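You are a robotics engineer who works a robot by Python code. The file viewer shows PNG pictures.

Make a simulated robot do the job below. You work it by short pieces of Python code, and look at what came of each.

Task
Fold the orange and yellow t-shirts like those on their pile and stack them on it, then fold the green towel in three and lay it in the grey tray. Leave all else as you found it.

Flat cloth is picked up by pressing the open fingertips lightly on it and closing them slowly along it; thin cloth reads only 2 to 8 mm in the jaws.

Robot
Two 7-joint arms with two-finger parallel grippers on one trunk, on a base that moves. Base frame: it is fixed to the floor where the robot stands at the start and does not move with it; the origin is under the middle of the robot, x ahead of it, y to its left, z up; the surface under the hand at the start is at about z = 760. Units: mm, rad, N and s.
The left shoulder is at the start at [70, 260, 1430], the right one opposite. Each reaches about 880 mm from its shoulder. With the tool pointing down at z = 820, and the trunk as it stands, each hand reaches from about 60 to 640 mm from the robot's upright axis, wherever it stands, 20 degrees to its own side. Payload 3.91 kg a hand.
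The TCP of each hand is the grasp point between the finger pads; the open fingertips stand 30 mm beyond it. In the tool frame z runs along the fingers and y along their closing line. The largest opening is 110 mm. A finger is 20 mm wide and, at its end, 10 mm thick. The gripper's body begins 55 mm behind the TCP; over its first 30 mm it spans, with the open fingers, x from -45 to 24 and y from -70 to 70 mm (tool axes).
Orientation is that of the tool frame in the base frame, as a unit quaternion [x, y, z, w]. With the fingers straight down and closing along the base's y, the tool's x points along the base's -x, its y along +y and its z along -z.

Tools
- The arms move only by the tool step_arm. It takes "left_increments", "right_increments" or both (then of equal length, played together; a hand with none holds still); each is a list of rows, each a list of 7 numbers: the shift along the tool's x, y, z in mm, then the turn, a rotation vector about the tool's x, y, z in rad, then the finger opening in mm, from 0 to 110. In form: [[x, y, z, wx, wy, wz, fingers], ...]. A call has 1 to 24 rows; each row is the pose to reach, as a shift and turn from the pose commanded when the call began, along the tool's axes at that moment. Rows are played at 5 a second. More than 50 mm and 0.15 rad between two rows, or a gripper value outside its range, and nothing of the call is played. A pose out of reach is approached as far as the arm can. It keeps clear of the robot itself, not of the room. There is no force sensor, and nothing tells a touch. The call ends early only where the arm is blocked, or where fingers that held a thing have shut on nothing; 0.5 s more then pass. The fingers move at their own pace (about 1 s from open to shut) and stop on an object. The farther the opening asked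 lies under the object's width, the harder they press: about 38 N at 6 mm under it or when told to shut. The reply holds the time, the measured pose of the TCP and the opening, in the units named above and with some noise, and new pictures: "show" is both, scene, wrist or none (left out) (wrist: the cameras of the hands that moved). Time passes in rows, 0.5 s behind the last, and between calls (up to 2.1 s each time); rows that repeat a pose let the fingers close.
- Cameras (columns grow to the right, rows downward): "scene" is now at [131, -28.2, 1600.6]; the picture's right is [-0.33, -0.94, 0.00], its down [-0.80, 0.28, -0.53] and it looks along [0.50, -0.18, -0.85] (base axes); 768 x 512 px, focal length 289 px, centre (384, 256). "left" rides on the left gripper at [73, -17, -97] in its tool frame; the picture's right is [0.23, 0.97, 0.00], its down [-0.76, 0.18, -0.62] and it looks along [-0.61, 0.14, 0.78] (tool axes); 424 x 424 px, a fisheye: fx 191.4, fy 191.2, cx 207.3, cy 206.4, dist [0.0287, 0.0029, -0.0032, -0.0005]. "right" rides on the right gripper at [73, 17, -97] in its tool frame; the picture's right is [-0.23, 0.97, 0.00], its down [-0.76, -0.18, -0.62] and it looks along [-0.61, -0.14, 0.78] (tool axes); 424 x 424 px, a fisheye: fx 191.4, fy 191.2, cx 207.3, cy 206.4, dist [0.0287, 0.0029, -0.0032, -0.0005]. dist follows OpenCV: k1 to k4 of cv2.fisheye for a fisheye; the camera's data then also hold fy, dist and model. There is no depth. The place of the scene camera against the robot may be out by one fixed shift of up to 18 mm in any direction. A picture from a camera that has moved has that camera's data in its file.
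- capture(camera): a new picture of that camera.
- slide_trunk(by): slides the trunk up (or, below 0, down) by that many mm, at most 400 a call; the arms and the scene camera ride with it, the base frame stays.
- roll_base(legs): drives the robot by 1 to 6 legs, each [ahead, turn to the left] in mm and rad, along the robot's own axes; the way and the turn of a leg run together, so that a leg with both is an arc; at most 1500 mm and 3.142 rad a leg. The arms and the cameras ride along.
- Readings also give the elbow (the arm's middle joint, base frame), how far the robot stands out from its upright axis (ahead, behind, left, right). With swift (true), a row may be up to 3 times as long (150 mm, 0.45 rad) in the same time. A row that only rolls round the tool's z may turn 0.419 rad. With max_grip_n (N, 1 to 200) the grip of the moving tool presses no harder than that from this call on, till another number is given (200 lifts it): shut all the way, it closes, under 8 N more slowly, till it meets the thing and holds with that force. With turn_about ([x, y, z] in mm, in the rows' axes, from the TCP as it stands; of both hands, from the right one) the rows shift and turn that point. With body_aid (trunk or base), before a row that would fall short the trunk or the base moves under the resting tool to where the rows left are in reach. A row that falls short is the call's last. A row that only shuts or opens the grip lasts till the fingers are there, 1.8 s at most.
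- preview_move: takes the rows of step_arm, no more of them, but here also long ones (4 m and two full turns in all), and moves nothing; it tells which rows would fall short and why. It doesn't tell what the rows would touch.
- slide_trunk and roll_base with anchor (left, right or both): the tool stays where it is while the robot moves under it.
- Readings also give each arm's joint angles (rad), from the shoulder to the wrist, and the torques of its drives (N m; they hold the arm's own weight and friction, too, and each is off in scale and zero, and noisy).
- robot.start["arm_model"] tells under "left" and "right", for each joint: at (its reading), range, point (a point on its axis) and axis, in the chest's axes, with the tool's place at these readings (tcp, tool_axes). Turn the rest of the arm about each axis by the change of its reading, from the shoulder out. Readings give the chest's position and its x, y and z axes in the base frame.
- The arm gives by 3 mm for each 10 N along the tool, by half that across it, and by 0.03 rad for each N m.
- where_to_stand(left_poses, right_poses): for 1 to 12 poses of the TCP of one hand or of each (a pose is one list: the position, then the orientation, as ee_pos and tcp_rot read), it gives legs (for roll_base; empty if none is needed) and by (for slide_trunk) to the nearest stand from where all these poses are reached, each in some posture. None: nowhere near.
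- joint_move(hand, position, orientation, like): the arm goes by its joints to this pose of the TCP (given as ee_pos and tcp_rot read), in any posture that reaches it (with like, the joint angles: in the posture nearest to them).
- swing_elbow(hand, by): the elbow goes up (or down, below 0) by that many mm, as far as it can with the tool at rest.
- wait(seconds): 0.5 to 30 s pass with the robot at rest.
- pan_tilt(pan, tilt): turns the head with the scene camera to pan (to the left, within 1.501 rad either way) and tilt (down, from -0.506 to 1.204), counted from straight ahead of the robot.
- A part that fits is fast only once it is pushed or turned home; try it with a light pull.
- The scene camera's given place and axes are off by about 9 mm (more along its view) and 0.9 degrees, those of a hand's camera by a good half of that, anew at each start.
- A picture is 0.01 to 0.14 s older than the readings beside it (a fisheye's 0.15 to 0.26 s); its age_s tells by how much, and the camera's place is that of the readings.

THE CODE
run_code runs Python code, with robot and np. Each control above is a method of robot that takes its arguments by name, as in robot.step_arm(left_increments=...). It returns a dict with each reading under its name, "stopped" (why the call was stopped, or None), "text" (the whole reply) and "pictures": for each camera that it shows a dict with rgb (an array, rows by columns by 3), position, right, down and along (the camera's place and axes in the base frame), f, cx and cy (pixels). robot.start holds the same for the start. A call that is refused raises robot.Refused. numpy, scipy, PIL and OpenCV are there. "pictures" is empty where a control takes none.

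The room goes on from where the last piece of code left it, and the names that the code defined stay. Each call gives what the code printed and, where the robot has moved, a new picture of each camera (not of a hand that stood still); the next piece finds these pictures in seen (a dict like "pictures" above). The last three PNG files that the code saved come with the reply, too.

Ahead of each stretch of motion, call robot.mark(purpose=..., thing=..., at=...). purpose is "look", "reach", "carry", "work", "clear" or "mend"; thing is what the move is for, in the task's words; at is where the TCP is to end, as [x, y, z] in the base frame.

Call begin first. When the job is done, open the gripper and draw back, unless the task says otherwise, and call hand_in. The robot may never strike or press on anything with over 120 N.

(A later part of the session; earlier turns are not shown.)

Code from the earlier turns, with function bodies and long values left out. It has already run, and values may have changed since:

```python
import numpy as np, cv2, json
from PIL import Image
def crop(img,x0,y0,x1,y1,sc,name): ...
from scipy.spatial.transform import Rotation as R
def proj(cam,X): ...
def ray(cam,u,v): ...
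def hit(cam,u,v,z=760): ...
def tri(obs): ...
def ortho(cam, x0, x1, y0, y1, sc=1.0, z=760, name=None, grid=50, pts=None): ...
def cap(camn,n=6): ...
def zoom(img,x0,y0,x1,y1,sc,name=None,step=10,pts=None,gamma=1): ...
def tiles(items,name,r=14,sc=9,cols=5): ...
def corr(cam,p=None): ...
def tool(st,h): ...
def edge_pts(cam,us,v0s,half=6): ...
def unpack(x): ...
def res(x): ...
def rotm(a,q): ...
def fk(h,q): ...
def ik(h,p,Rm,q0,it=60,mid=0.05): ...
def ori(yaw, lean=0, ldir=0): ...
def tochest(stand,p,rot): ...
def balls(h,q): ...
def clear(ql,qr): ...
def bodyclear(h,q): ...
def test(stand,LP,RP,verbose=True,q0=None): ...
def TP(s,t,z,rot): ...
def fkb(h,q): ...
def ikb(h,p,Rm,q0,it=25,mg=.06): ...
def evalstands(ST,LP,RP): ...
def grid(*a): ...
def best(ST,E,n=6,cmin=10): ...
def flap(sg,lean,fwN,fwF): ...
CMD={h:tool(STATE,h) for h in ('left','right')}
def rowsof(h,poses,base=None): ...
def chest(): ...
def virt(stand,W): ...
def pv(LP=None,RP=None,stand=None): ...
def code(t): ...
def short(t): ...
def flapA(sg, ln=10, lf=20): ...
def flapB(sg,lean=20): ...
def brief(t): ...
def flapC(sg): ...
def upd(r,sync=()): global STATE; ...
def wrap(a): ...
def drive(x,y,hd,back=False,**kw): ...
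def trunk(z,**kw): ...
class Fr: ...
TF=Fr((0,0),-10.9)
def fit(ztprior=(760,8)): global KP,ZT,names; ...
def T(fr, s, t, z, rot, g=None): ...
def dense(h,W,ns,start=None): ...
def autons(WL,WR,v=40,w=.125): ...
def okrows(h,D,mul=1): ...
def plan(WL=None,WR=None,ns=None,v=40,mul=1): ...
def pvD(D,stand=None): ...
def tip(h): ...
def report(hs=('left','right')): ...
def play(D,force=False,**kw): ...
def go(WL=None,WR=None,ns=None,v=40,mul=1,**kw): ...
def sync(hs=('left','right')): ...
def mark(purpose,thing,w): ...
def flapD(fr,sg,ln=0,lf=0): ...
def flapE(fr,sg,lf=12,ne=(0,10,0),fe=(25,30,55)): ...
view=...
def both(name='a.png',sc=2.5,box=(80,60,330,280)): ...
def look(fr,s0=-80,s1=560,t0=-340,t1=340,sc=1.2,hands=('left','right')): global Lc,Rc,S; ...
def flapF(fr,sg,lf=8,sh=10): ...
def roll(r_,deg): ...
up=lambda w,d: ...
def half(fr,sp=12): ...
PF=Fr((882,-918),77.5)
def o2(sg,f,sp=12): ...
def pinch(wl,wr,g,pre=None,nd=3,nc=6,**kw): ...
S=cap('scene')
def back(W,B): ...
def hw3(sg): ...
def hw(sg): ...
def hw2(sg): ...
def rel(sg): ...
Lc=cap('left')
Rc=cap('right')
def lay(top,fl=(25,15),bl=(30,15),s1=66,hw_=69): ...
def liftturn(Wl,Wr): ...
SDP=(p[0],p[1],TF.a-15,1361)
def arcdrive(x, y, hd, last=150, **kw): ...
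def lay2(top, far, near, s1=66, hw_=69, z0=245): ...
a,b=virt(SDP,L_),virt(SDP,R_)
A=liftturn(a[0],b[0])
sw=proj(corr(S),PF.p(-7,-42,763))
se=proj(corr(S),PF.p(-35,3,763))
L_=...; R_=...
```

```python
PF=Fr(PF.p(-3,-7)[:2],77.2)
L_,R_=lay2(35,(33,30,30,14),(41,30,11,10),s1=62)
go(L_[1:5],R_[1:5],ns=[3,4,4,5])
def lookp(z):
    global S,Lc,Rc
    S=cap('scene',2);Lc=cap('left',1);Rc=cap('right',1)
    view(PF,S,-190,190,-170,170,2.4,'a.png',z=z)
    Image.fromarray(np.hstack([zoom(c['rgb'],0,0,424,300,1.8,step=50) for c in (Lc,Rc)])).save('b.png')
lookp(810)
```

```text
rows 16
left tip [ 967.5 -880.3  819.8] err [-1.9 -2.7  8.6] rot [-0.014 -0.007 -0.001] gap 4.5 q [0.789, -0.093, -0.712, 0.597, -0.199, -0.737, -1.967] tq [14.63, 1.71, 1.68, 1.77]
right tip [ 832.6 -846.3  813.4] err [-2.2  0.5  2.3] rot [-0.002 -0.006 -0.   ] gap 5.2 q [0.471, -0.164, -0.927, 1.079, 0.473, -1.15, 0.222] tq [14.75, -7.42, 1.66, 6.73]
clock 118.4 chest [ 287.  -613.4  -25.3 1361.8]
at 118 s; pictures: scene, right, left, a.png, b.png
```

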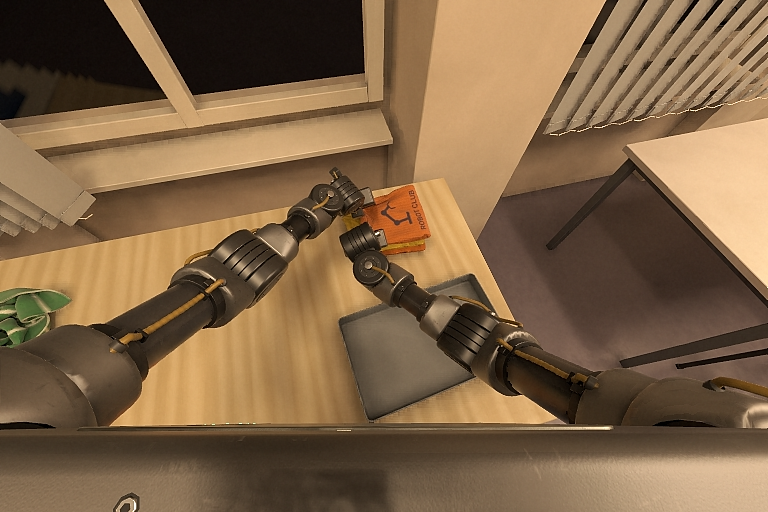

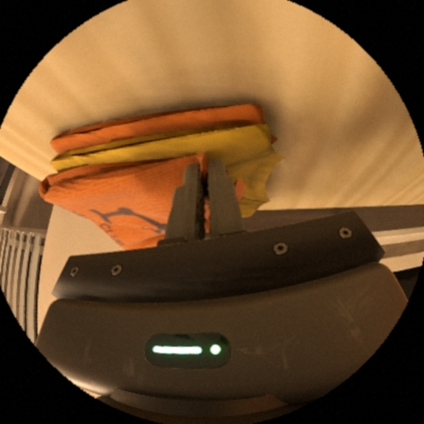

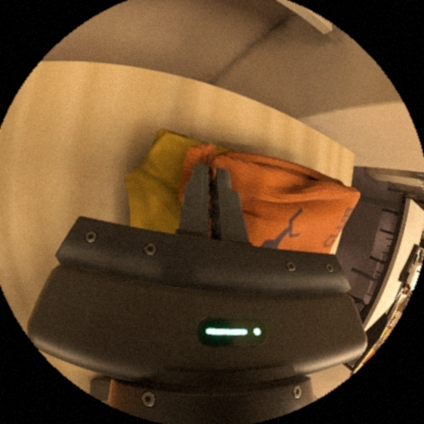

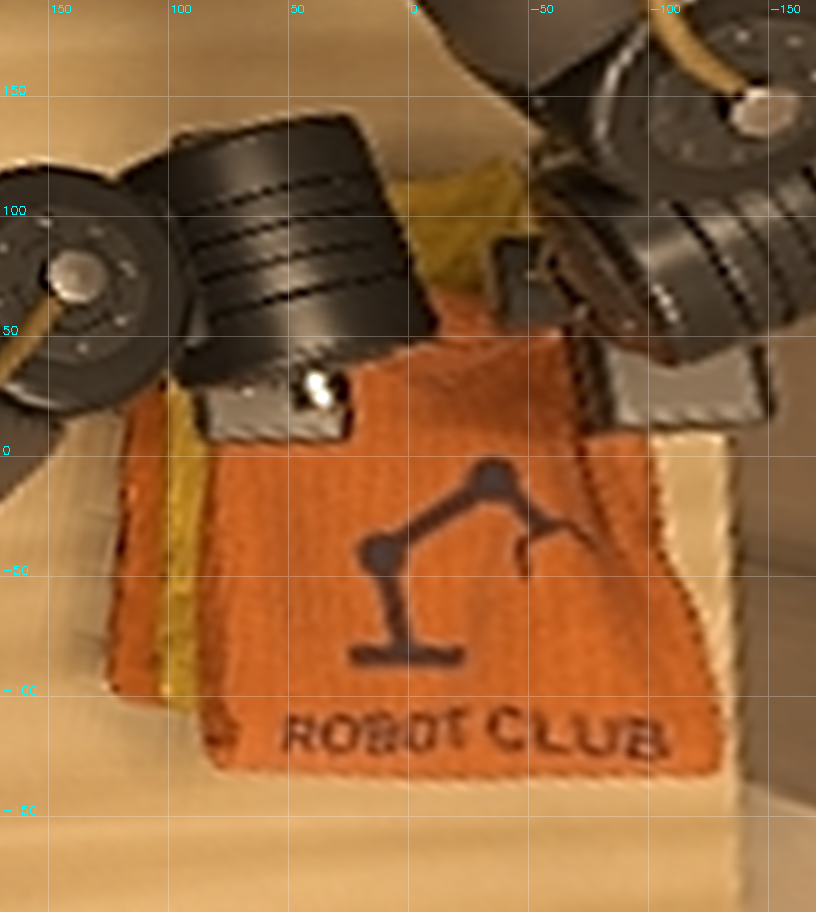

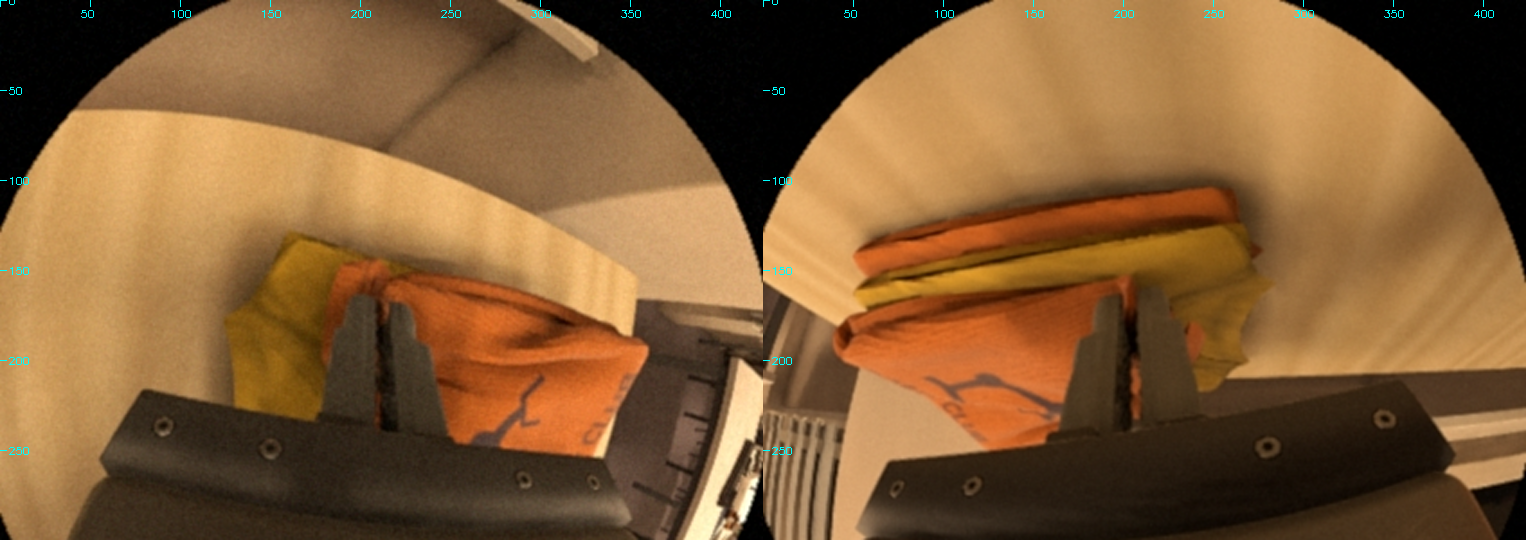

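```python
def pw(s_,dt,z,far=(30,14),near=(30,10),g=None,hw_=70):
    return [T(PF,s_,t+dt,35+z,R.from_euler('y',P_[1],degrees=True)*ori(yaw,P_[0],-90),g) for t,yaw,P_ in ((-hw_,90,far),(hw_,-90,near))]
a,b=pw(66,4,30);c,d=pw(76,8,40)
go([a,c],[b,d],ns=[2,3]);lookp(818)
```

```text
rows 5
left tip [ 964.2 -861.   836.5] err [-1.2  1.   1.5] rot [0.003 0.001 0.002] gap 4.3 q [0.717, -0.023, -0.667, 0.836, -0.239, -0.899, -1.972] tq [21.33, -2.79, 2.89, 8.7]
right tip [ 827.5 -830.1  835.7] err [-1.5  0.9  0.6] rot [ 0.    -0.005  0.   ] gap 4.9 q [0.48, -0.152, -0.997, 1.173, 0.545, -1.251, 0.208] tq [16.33, -8.39, 1.94, 6.55]
clock 119.9 chest [ 289.2 -613.4  -25.2 1361.4]
at 120 s; pictures: scene, right, left, a.png, b.png
```

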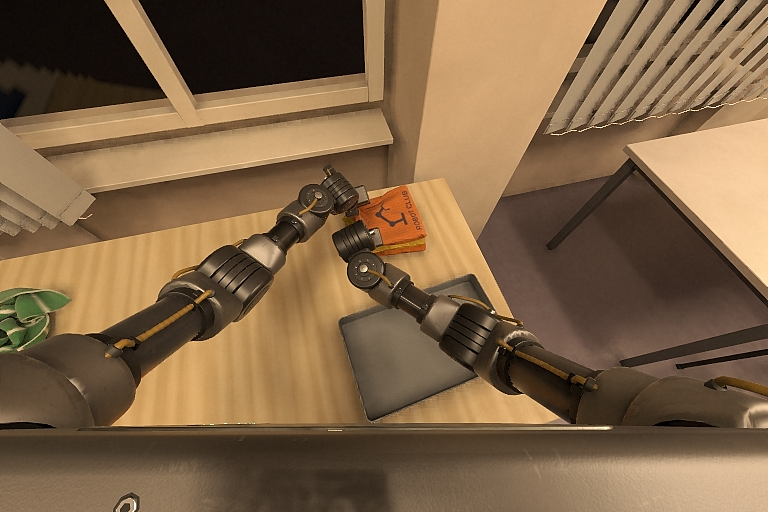

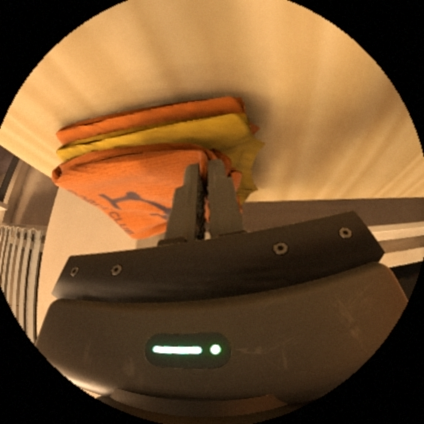

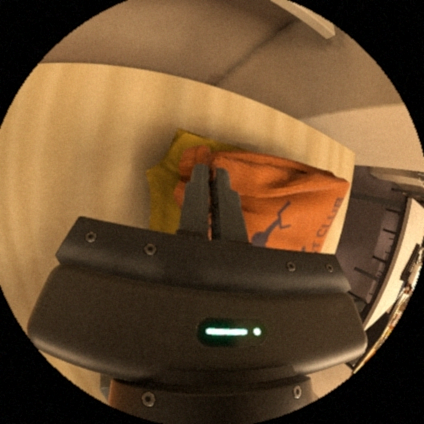

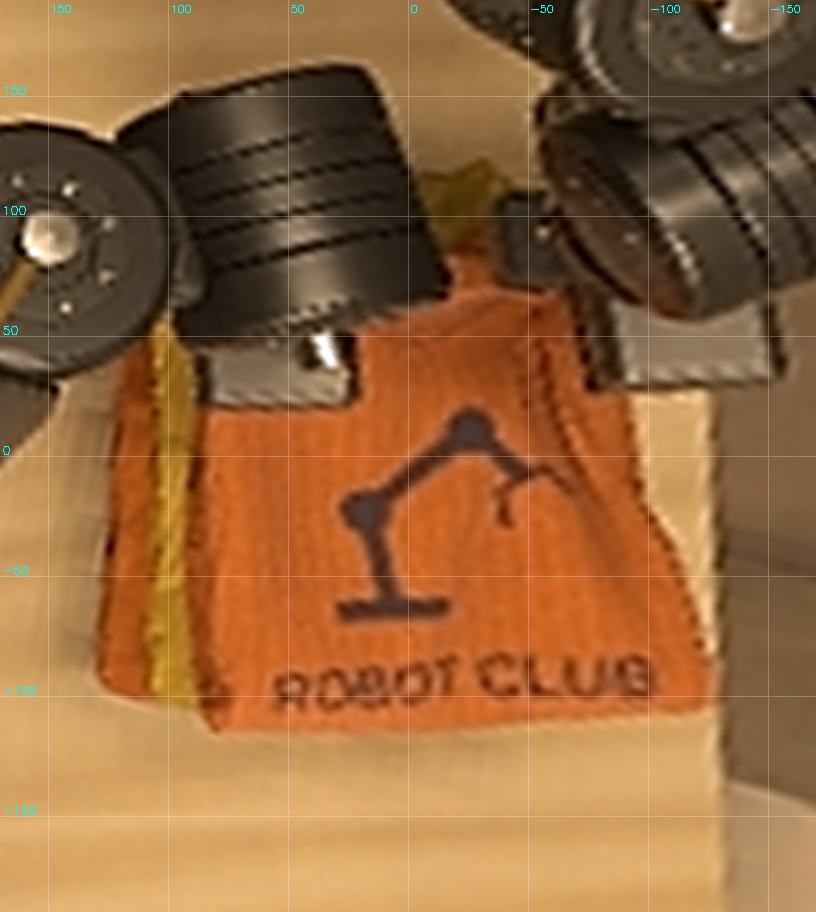

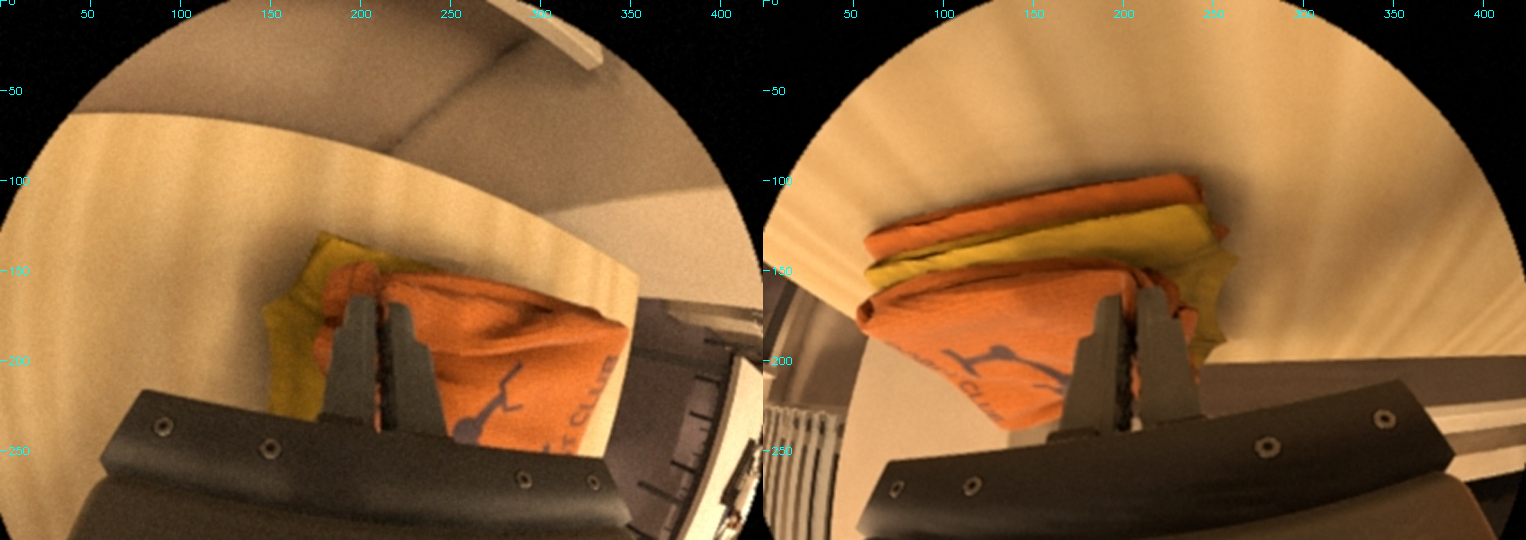

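```python
w1=pw(74,8,28,g=0);w2=pw(86,8,28,g=30);w3=pw(104,8,34,g=44);w4=pw(135,25,120,far=(33,10),near=(36,4),g=46,hw_=80)
mark('clear','orange t-shirt',w4[0])
go(*[[w[i] for w in (w1,w2,w3,w4)] for i in (0,1)],ns=[2,4,3,4]);lookp(818)
```

```text
rows 13
left tip [ 970.1 -801.4  917.2] err [-1.8  1.5  2.1] rot [ 0.002 -0.004  0.005] gap 43.8 q [0.628, 0.115, -0.559, 1.304, -0.394, -1.23, -1.927] tq [20.49, -0.7, 4.82, 7.89]
right tip [ 814.3 -766.7  916.2] err [-1.5  1.   1.1] rot [-0.002 -0.004 -0.004] gap 43.9 q [0.567, -0.093, -1.255, 1.473, 0.627, -1.452, 0.412] tq [15.12, -8.35, 3.87, 5.99]
clock 123.0 chest [ 288.8 -613.5  -25.3 1361.2]
at 123 s; pictures: scene, right, left, a.png, b.png
```

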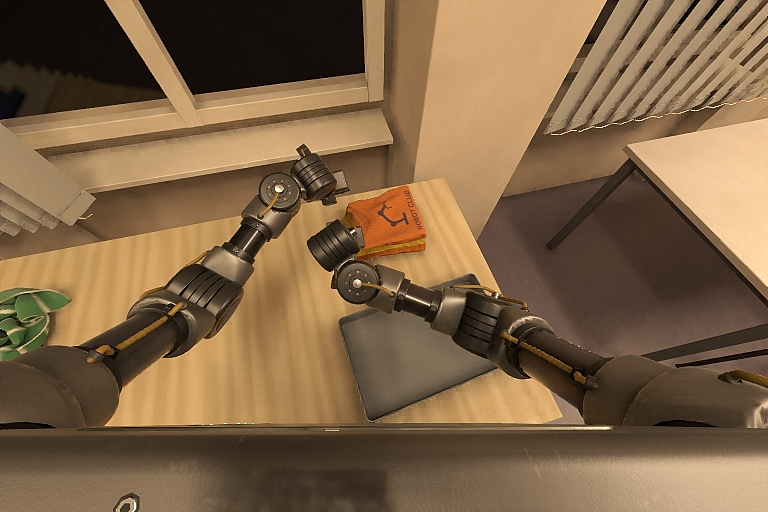

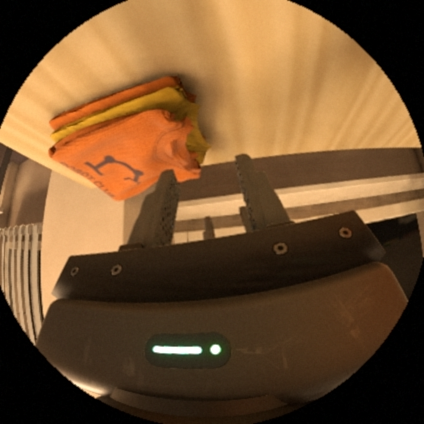

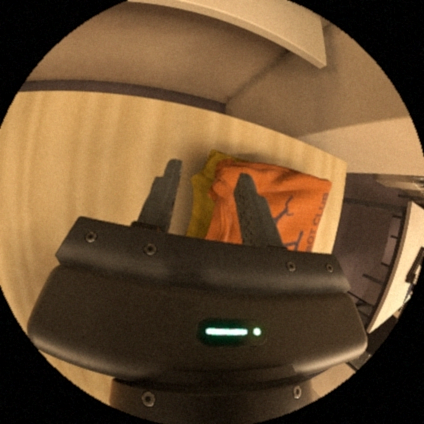

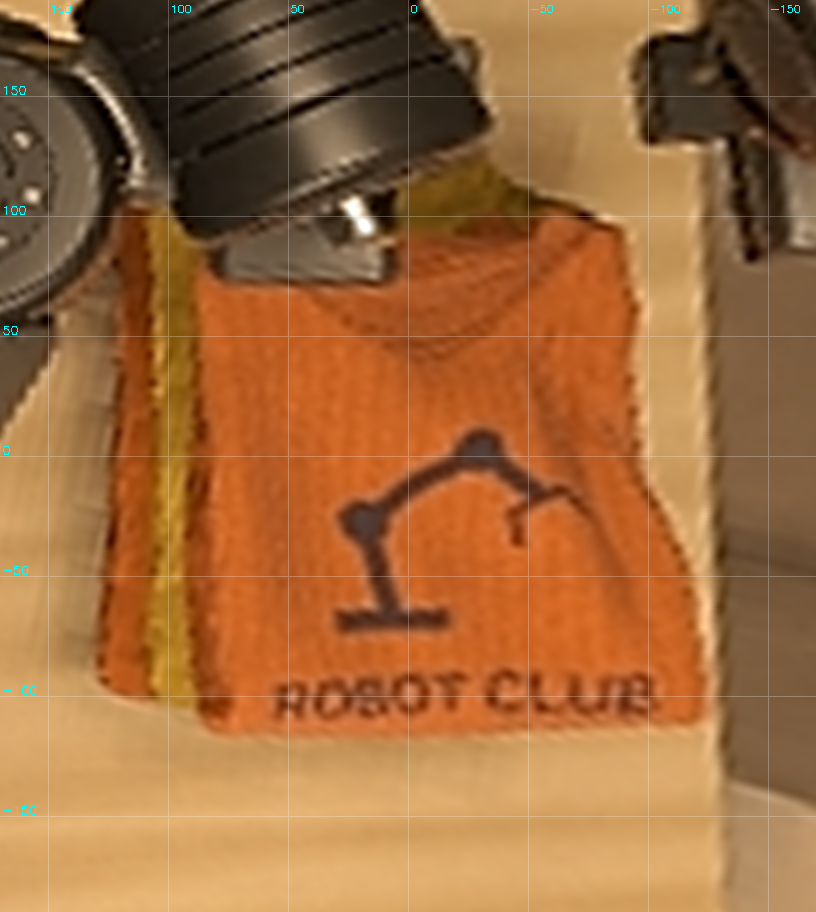

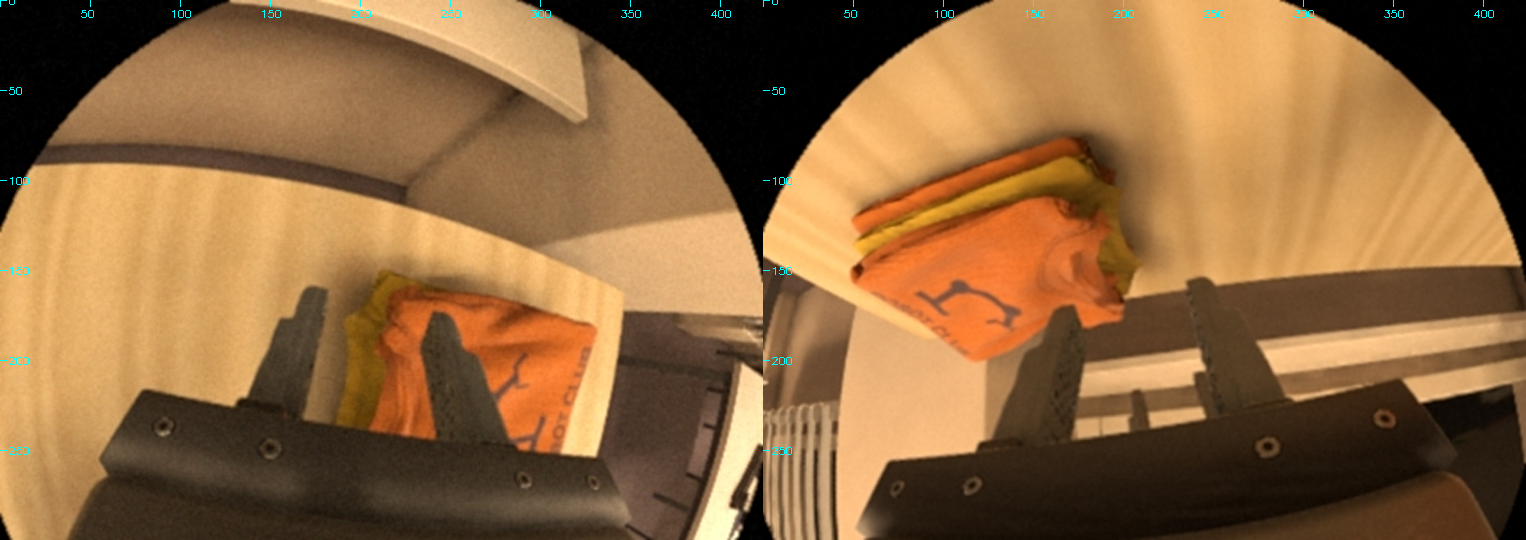

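```python
S=cap('scene');Lc=cap('left',8);Rc=cap('right',8)
Image.fromarray(np.hstack([zoom(Rc['rgb'],40,60,230,215,4.5,step=20),zoom(Lc['rgb'],175,130,345,285,4.5,step=20)])).save('b.png')
def sp(s_,t,z): return proj(corr(S),PF.p(s_,t,z))
for n,o in dict(wrist=[(corr(S),*sp(2,-30,818)),(corr(Rc),135.5,171.5),(corr(Lc),271,224)],elbow=[(corr(S),*sp(-27,19,818)),(corr(Rc),108.5,158.5)],farfold=[(corr(S),*sp(-108,-123,818)),(corr(Rc),118,200),(corr(Lc),331,182)],farneck=[(corr(S),*sp(97,-80,818)),(corr(Rc),199,178),(corr(Lc),224,163)]).items():
    X,e=tri(o);print(n,PF.inv(X).round(1),e)
Image.fromarray(np.hstack([view(PF,c,-150,150,-130,130,2,z=828) for c in (Lc,Rc,S)])).save('a.png')
```

```text
wrist [  5.5 -12.2 838.8] [np.float64(1.6), np.float64(2.6), np.float64(2.4)]
elbow [-25.   26.2 828. ] [np.float64(0.4), np.float64(0.4)]
farfold [-96.  -97.9 848.8] [np.float64(2.7), np.float64(2.9), np.float64(0.5)]
farneck [ 95.5 -74.8 835.3] [np.float64(7.3), np.float64(4.5), np.float64(4.1)]
at 123 s; pictures: b.png, a.png
```

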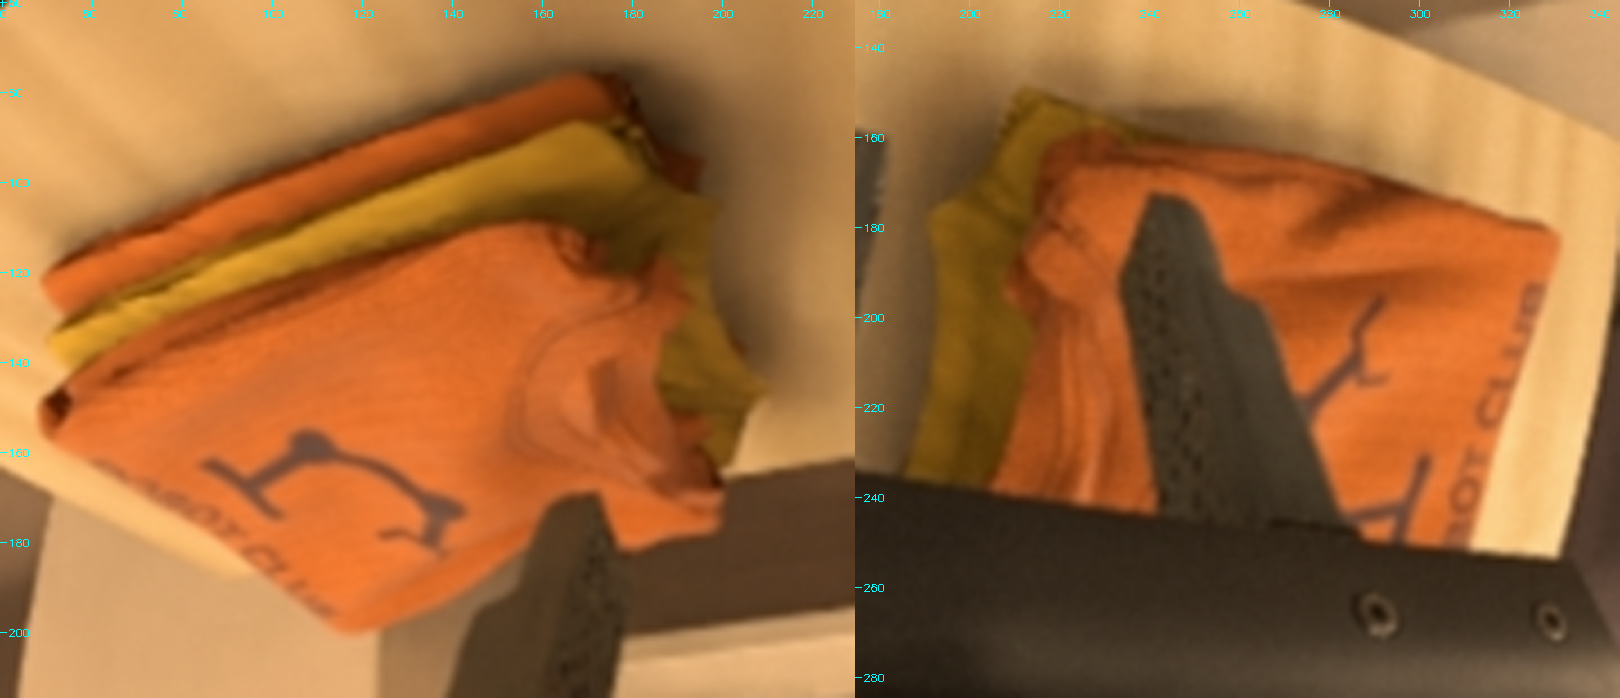

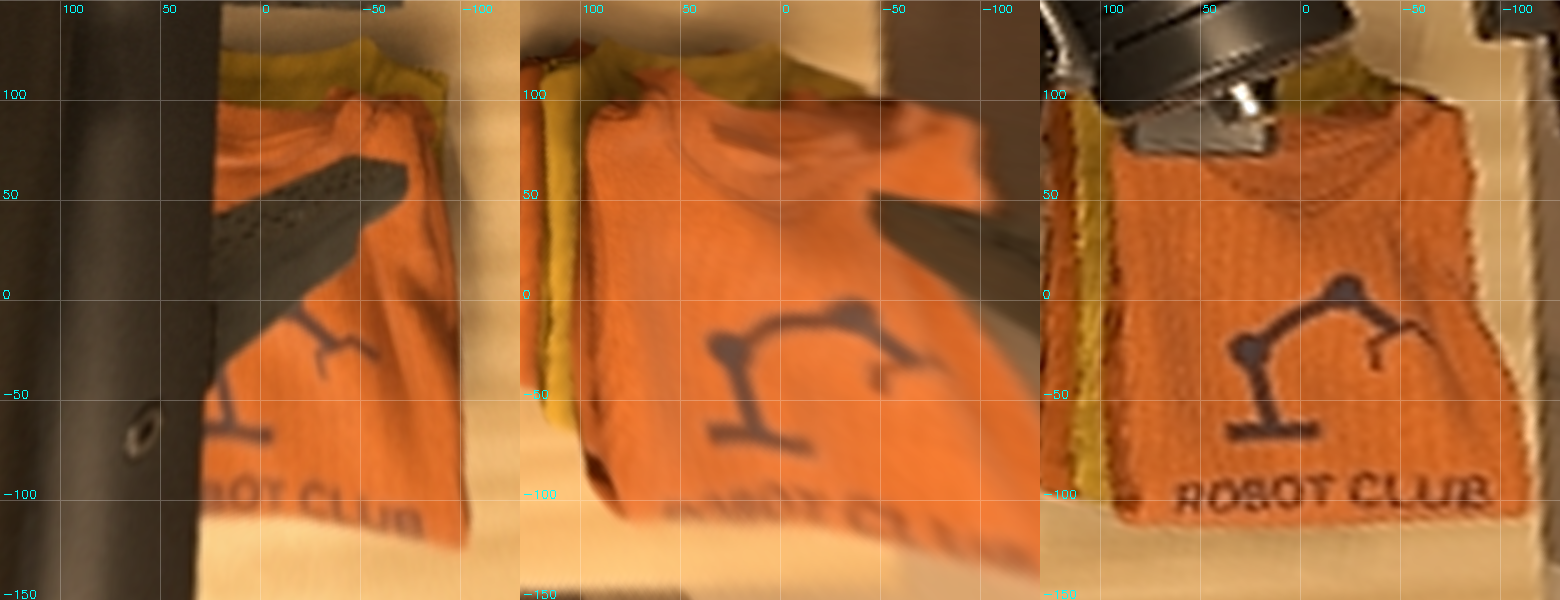

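```python
def patR(s_,t,z,f=35,g=70): return T(PF,s_,t,35+z,ori(-90,f,-90),g)
def patL(s_,t,z,f=30,g=50): return T(PF,s_,t,35+z,R.from_euler('y',15,degrees=True)*ori(90,f,-90),g)
c_=chest()
for zc in (1361,1320,1290):
  for f in (30,40):
    R_=[patR(0,30,110,f),patR(-60,-70,75,f),patR(-60,-70,20,f),patR(-60,-45,65,f),patR(-60,-15,20,f)]
    L_=[T(PF,260,-30,170,ori(90,30,-90),50)]*5
    sd=(c_[0],c_[1],c_[2],zc)
    print(zc,f,brief(pvD(plan(virt(sd,L_),virt(sd,R_)))))
```

```text
1361 30 right row 10 (row 10: the arm is stretched; short by 12.0 mm and 0.0 rad
1361 40 every row is in reach
1320 30 every row is in reach
1320 40 every row is in reach
1290 30 every row is in reach
1290 40 every row is in reach
at 123 s; pictures: scene
```

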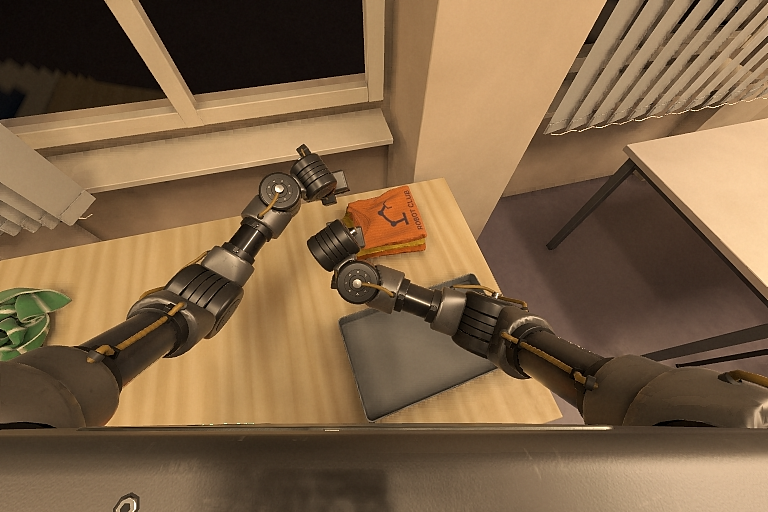

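```python
R_=[patR(10,20,115,38,56),patR(-58,-68,80,40,56),patR(-58,-72,21,40,56),patR(-58,-72,21,40,56)]
mark('work','orange t-shirt',R_[2])
if go(None,R_,ns=[4,3,4,1]):
    go(None,[patR(-58,-50,75,40,56),patR(-40,60,110,40,70)],ns=[3,3]);lookp(828)
```

```text
rows 12
right tip [ 944.1 -993.9  817.9] err [-1.5  1.   1.8] rot [ 0.001 -0.005  0.002] gap 56.2 q [0.756, -0.178, -0.332, 0.485, 0.014, -0.559, 0.168] tq [20.55, -3.49, 0.46, 6.5]
clock 125.8 chest [ 288.9 -613.5  -25.3 1361.3]
rows 7
right tip [ 819.7 -946.9  907. ] err [-1.1  1.2  2. ] rot [ 0.002 -0.     0.002] gap 70.2 q [0.312, -0.01, -0.489, 1.599, 0.147, -1.206, 0.143] tq [15.57, -3.66, 0.81, 7.18]
clock 128.5 chest [ 289.5 -613.6  -25.3 1361.2]
at 128 s; pictures: scene, right, a.png, b.png
```

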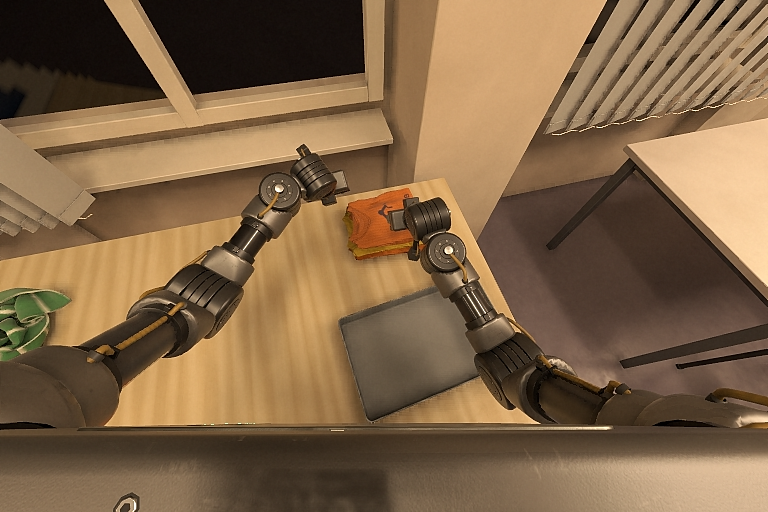

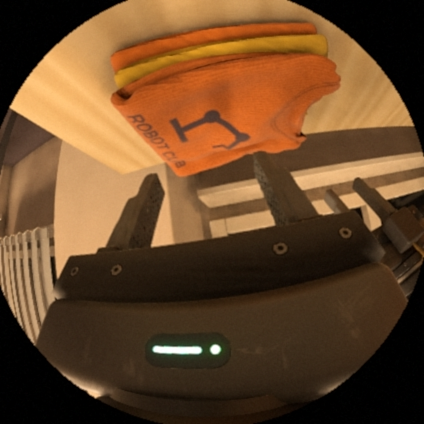

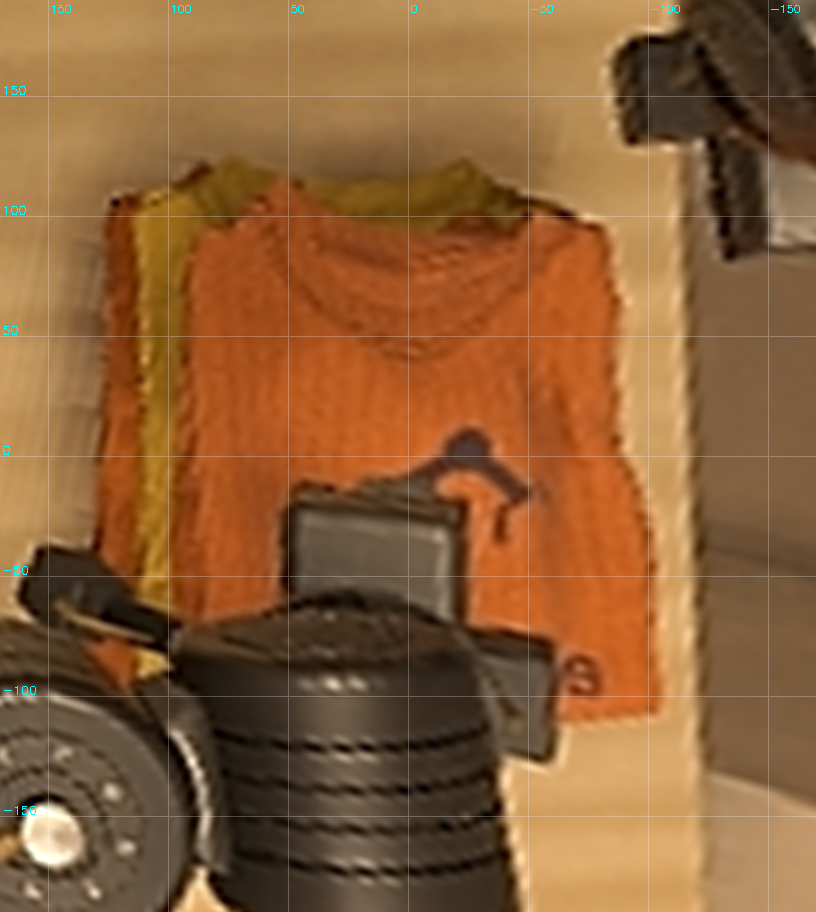

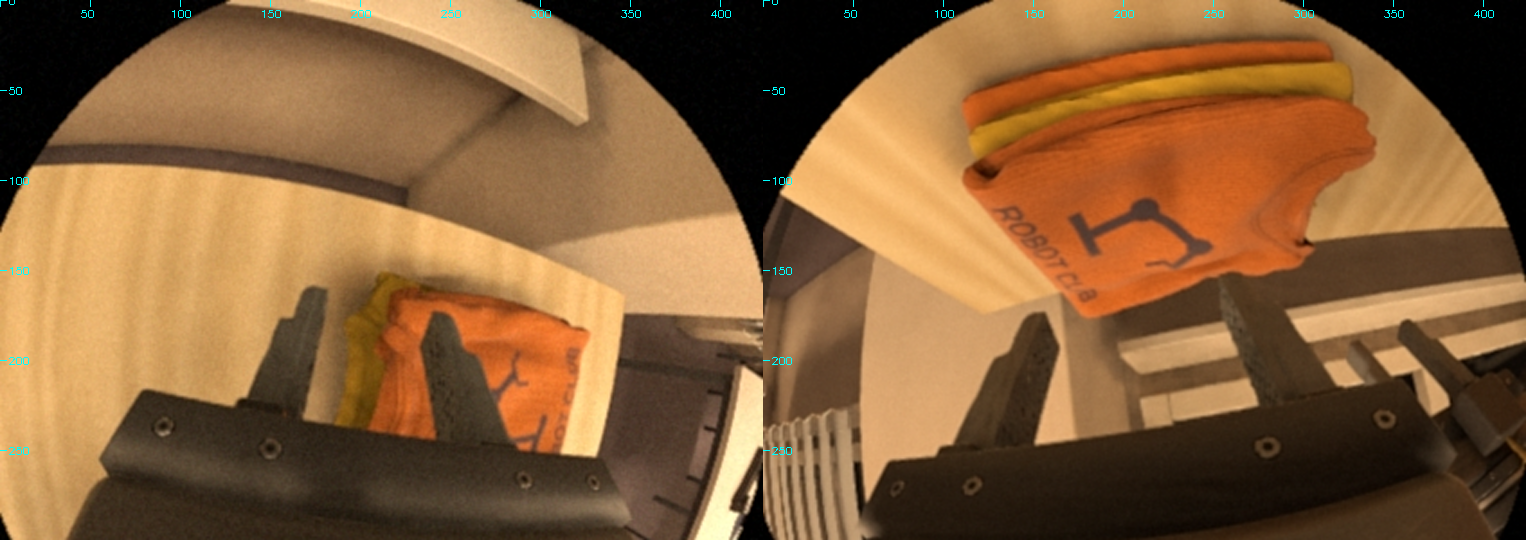

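```python
S=cap('scene');Lc=cap('left',6);Rc=cap('right',6)
Image.fromarray(np.hstack([zoom(Rc['rgb'],100,10,350,190,4,step=20),zoom(Lc['rgb'],180,110,340,290,4,step=20)])).save('b.png')
for n,o in dict(wrist=[(corr(S),*sp(3,-25,828)),(corr(Rc),243,136.5),(corr(Lc),270,224)],farfold=[(corr(S),*sp(-106,-104,828)),(corr(Rc),181,176),(corr(Lc),327,184)],farsh=[(corr(S),*sp(94,-80,828)),(corr(Rc),302,145),(corr(Lc),222,163)],nearneck=[(corr(S),*sp(114,53,828)),(corr(Rc),340,82)],nearsh=[(corr(S),*sp(92,88,828)),(corr(Rc),330,57)]).items():
    X,e=tri(o);print(n,PF.inv(X).round(1),e)
```

```text
wrist [  6.1 -14.6 838.3] [np.float64(2.4), np.float64(1.6), np.float64(3.7)]
farfold [-99.7 -95.  839.1] [np.float64(2.7), np.float64(2.2), np.float64(1.7)]
farsh [ 98.  -76.2 834.3] [np.float64(3.9), np.float64(4.4), np.float64(2.9)]
nearneck [114.3  53.4 826.8] [np.float64(1.0), np.float64(1.0)]
nearsh [ 91.7  85.  822.9] [np.float64(0.0), np.float64(0.0)]
at 128 s; pictures: b.png
```

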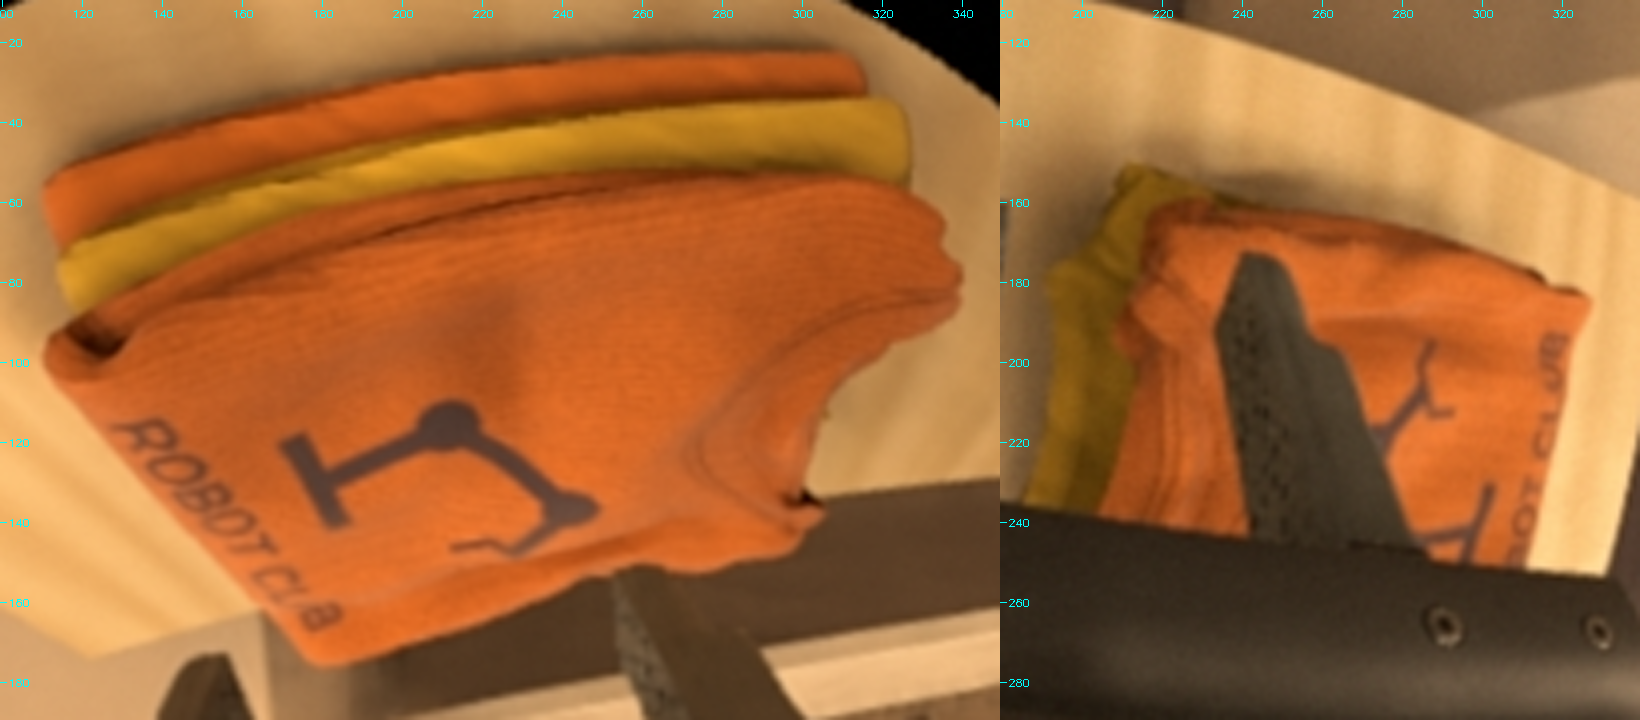

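```python
mark('work','orange t-shirt',patR(15,-20,20))
if go(None,[patR(10,-15,75,40,56),patR(14,-20,19,40,56),patR(14,-20,19,40,56),patR(5,20,110,35,60)],ns=[3,4,1,3]):
    c_=chest();RF=Fr(c_[:2],c_[2])
    WL=[T(RF,470,340,190,ori(0,5,0),70)];WR=[T(RF,450,-270,230,ori(0,20,0),70)]
    mark('reach','yellow t-shirt',TF.p(633,310,900))
    D=plan(WL,WR,v=45);print(brief(pvD(D)))
    L_mid=T(RF,620,250,200,ori(90*0-80,25,10),60)
    print([np.degrees((CMD['left'][1]*WL[0][1].inv()).as_rotvec()).round()])
```

```text
rows 12
right tip [ 868.3 -912.1  906.9] err [-1.5  1.1  1.8] rot [-0.004 -0.002  0.004] gap 58.5 q [0.464, -0.108, -0.552, 1.368, 0.176, -1.239, 0.183] tq [18.42, -5.78, 1.48, 7.73]
clock 131.4 chest [ 289.6 -613.7  -25.3 1361.9]
left row 16, 17, 18, 19, 20, 21, 22 (row 16: the arm would meet the robot's body; short by 14.0 mm and 0.14 rad | right row 16, 17, 18, 19, 20, 21, 22 (row 16: the arm would meet the robot's body; short by 15.0 mm and 0.017 rad
[array([  47.,  -31., -155.])]
at 131 s; pictures: scene, right
```

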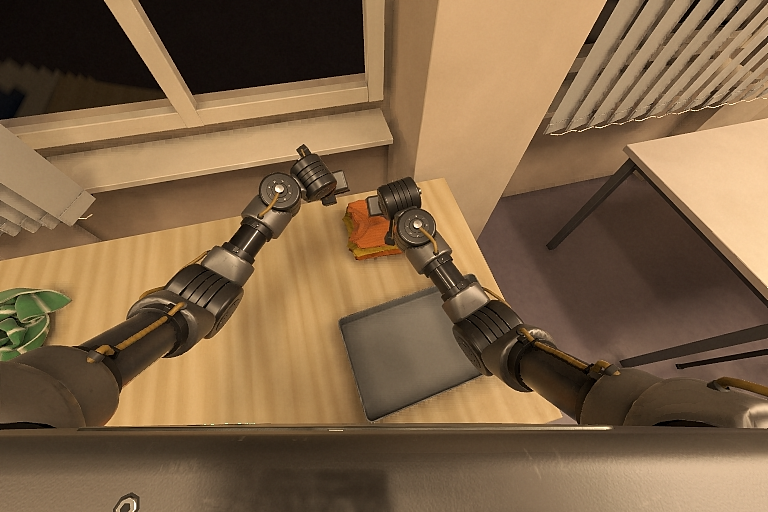

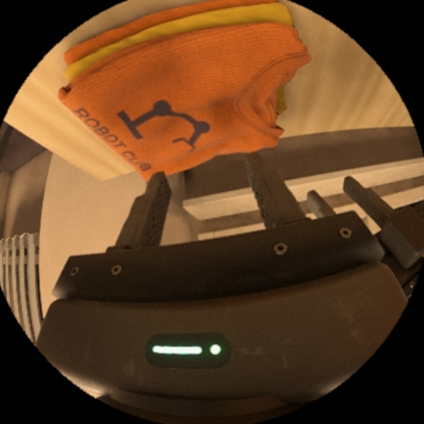

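```python
trunk(1430)
WL=[T(RF,470,330,165,ori(0,8,0),70)];WR=[T(RF,450,-270,200,ori(0,20,0),70)]
if go(WL,WR,v=45):
    c=chest();p=TF.p(170,-40)
    # back out on a curve, then run along the table
    b=230;e=c[:2]-b*np.array([np.cos(np.radians(c[2])),np.sin(np.radians(c[2]))]);d=p[:2]-e;a=np.degrees(np.arctan2(d[1],d[0]))
    legs=[[-b,0],[0,np.radians(wrap(a-c[2]))],[np.linalg.norm(d),0],[0,np.radians(wrap(TF.a-a))]]
    print(legs,TF.inv(e))
    upd(robot.roll_base(legs=[[float(x) for x in l] for l in legs]),('left','right'));report()
    S=cap('scene');Lc=cap('left',6)
    view(TF,S,420,1230,-620,560,1.1,'a.png');zoom(Lc['rgb'],80,30,340,250,5,'b.png',20)
```

```text
[ 289.2 -613.5  -25.3 1430. ]
NOT PLAYED: left hand would fall short: row 20, 21, 22 (row 20: the arm would meet the robot's body; short by 11.0 mm and 0.105 rad; another posture of the arm reaches the last pose; with body_aid the robot looks for a place from which the rows are in reach)
at 133 s; pictures: scene, right, left
```

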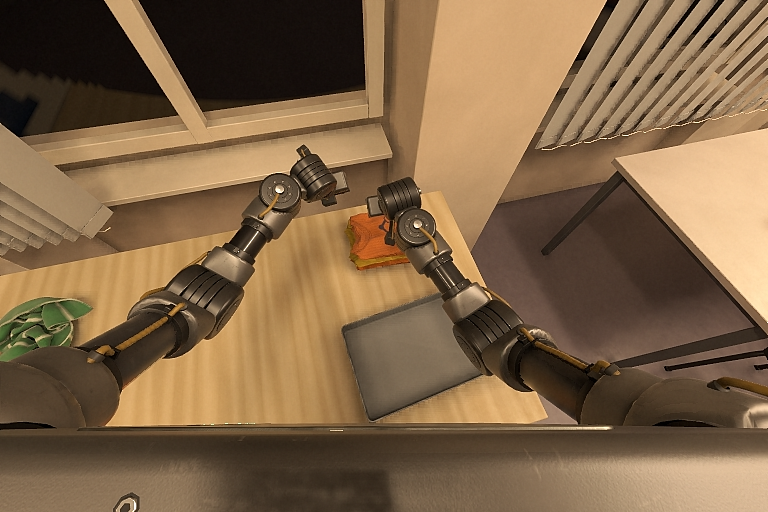

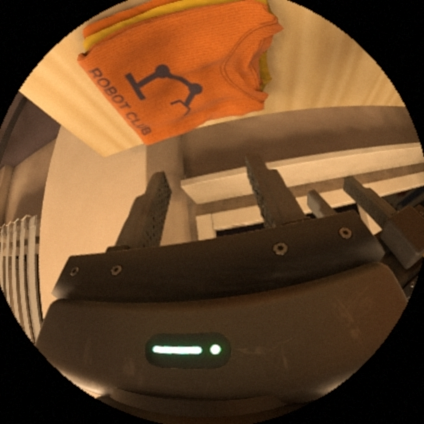

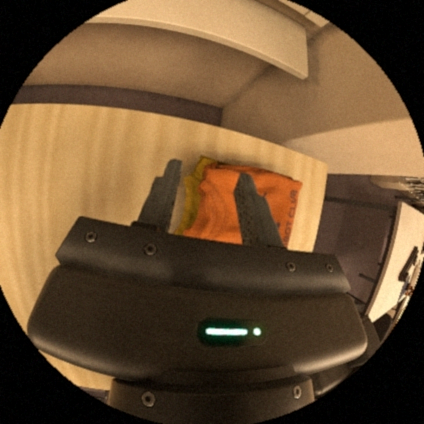

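```python
def first(cands,ns=None,v=40,mul=1,**kw):
    for i,(WL,WR) in enumerate(cands):
        D=plan(WL,WR,ns,v,mul);t=pvD(D)
        if 'every row is in reach' in t:
            print('candidate',i);return play(D,**kw)
        print(i,brief(t))
    return False
if first([([T(RF,x,330,150,ori(0,f,0),70)],WR) for x,f in ((490,12),(510,16),(530,22))],v=45):
    c=chest();p=TF.p(170,-40)
    b=230;e=c[:2]-b*np.array([np.cos(np.radians(c[2])),np.sin(np.radians(c[2]))]);d=p[:2]-e;a=np.degrees(np.arctan2(d[1],d[0]))
    legs=[[-b,0],[0,np.radians(wrap(a-c[2]))],[np.linalg.norm(d),0],[0,np.radians(wrap(TF.a-a))]]
    print(legs,TF.inv(e))
    upd(robot.roll_base(legs=[[float(x) for x in l] for l in legs]),('left','right'));report()
    S=cap('scene');Lc=cap('left',6)
    view(TF,S,420,1230,-620,560,1.1,'a.png');zoom(Lc['rgb'],80,30,340,250,5,'b.png',20)
```

```text
candidate 0
rows 22
left tip [ 874.4 -524.4  910.1] err [0.8 0.  0.1] rot [-0.005 -0.001 -0.002] gap 69.8 q [0.164, 0.101, -0.072, 1.721, 0.829, -1.707, -0.747] tq [12.03, 3.17, 0.72, 8.0]
right tip [  581.1 -1049.3   960.2] err [-0.3  0.5  0.2] rot [ 0.003  0.    -0.005] gap 70.5 q [-0.035, 0.051, -0.056, 2.093, 0.192, -1.709, -0.113] tq [8.49, 1.59, 0.22, 7.32]
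clock 137.9 chest [ 289.4 -613.8  -25.3 1429.6]
[[-230, 0], [0, np.float64(1.8377644819048184)], [np.float64(451.0473616286037), 0], [0, np.float64(-1.5872579356669005)]] [ 177.42462991 -490.98624957    0.        ]
left tip [708.  159.5 910.1] err [0. 0. 0.] rot [0. 0. 0.] gap 69.8 q [0.164, 0.105, -0.077, 1.719, 0.826, -1.714, -0.74] tq [12.32, 2.72, 0.84, 7.55]
right tip [ 555.1 -421.2  960.6] err [0. 0. 0.] rot [0. 0. 0.] gap 70.5 q [-0.035, 0.051, -0.059, 2.093, 0.192, -1.71, -0.112] tq [9.58, 1.64, 0.49, 6.85]
clock 150.4 chest [ 164.   -72.3  -10.8 1429.6]
at 150 s; pictures: scene, right, left, a.png, b.png
```

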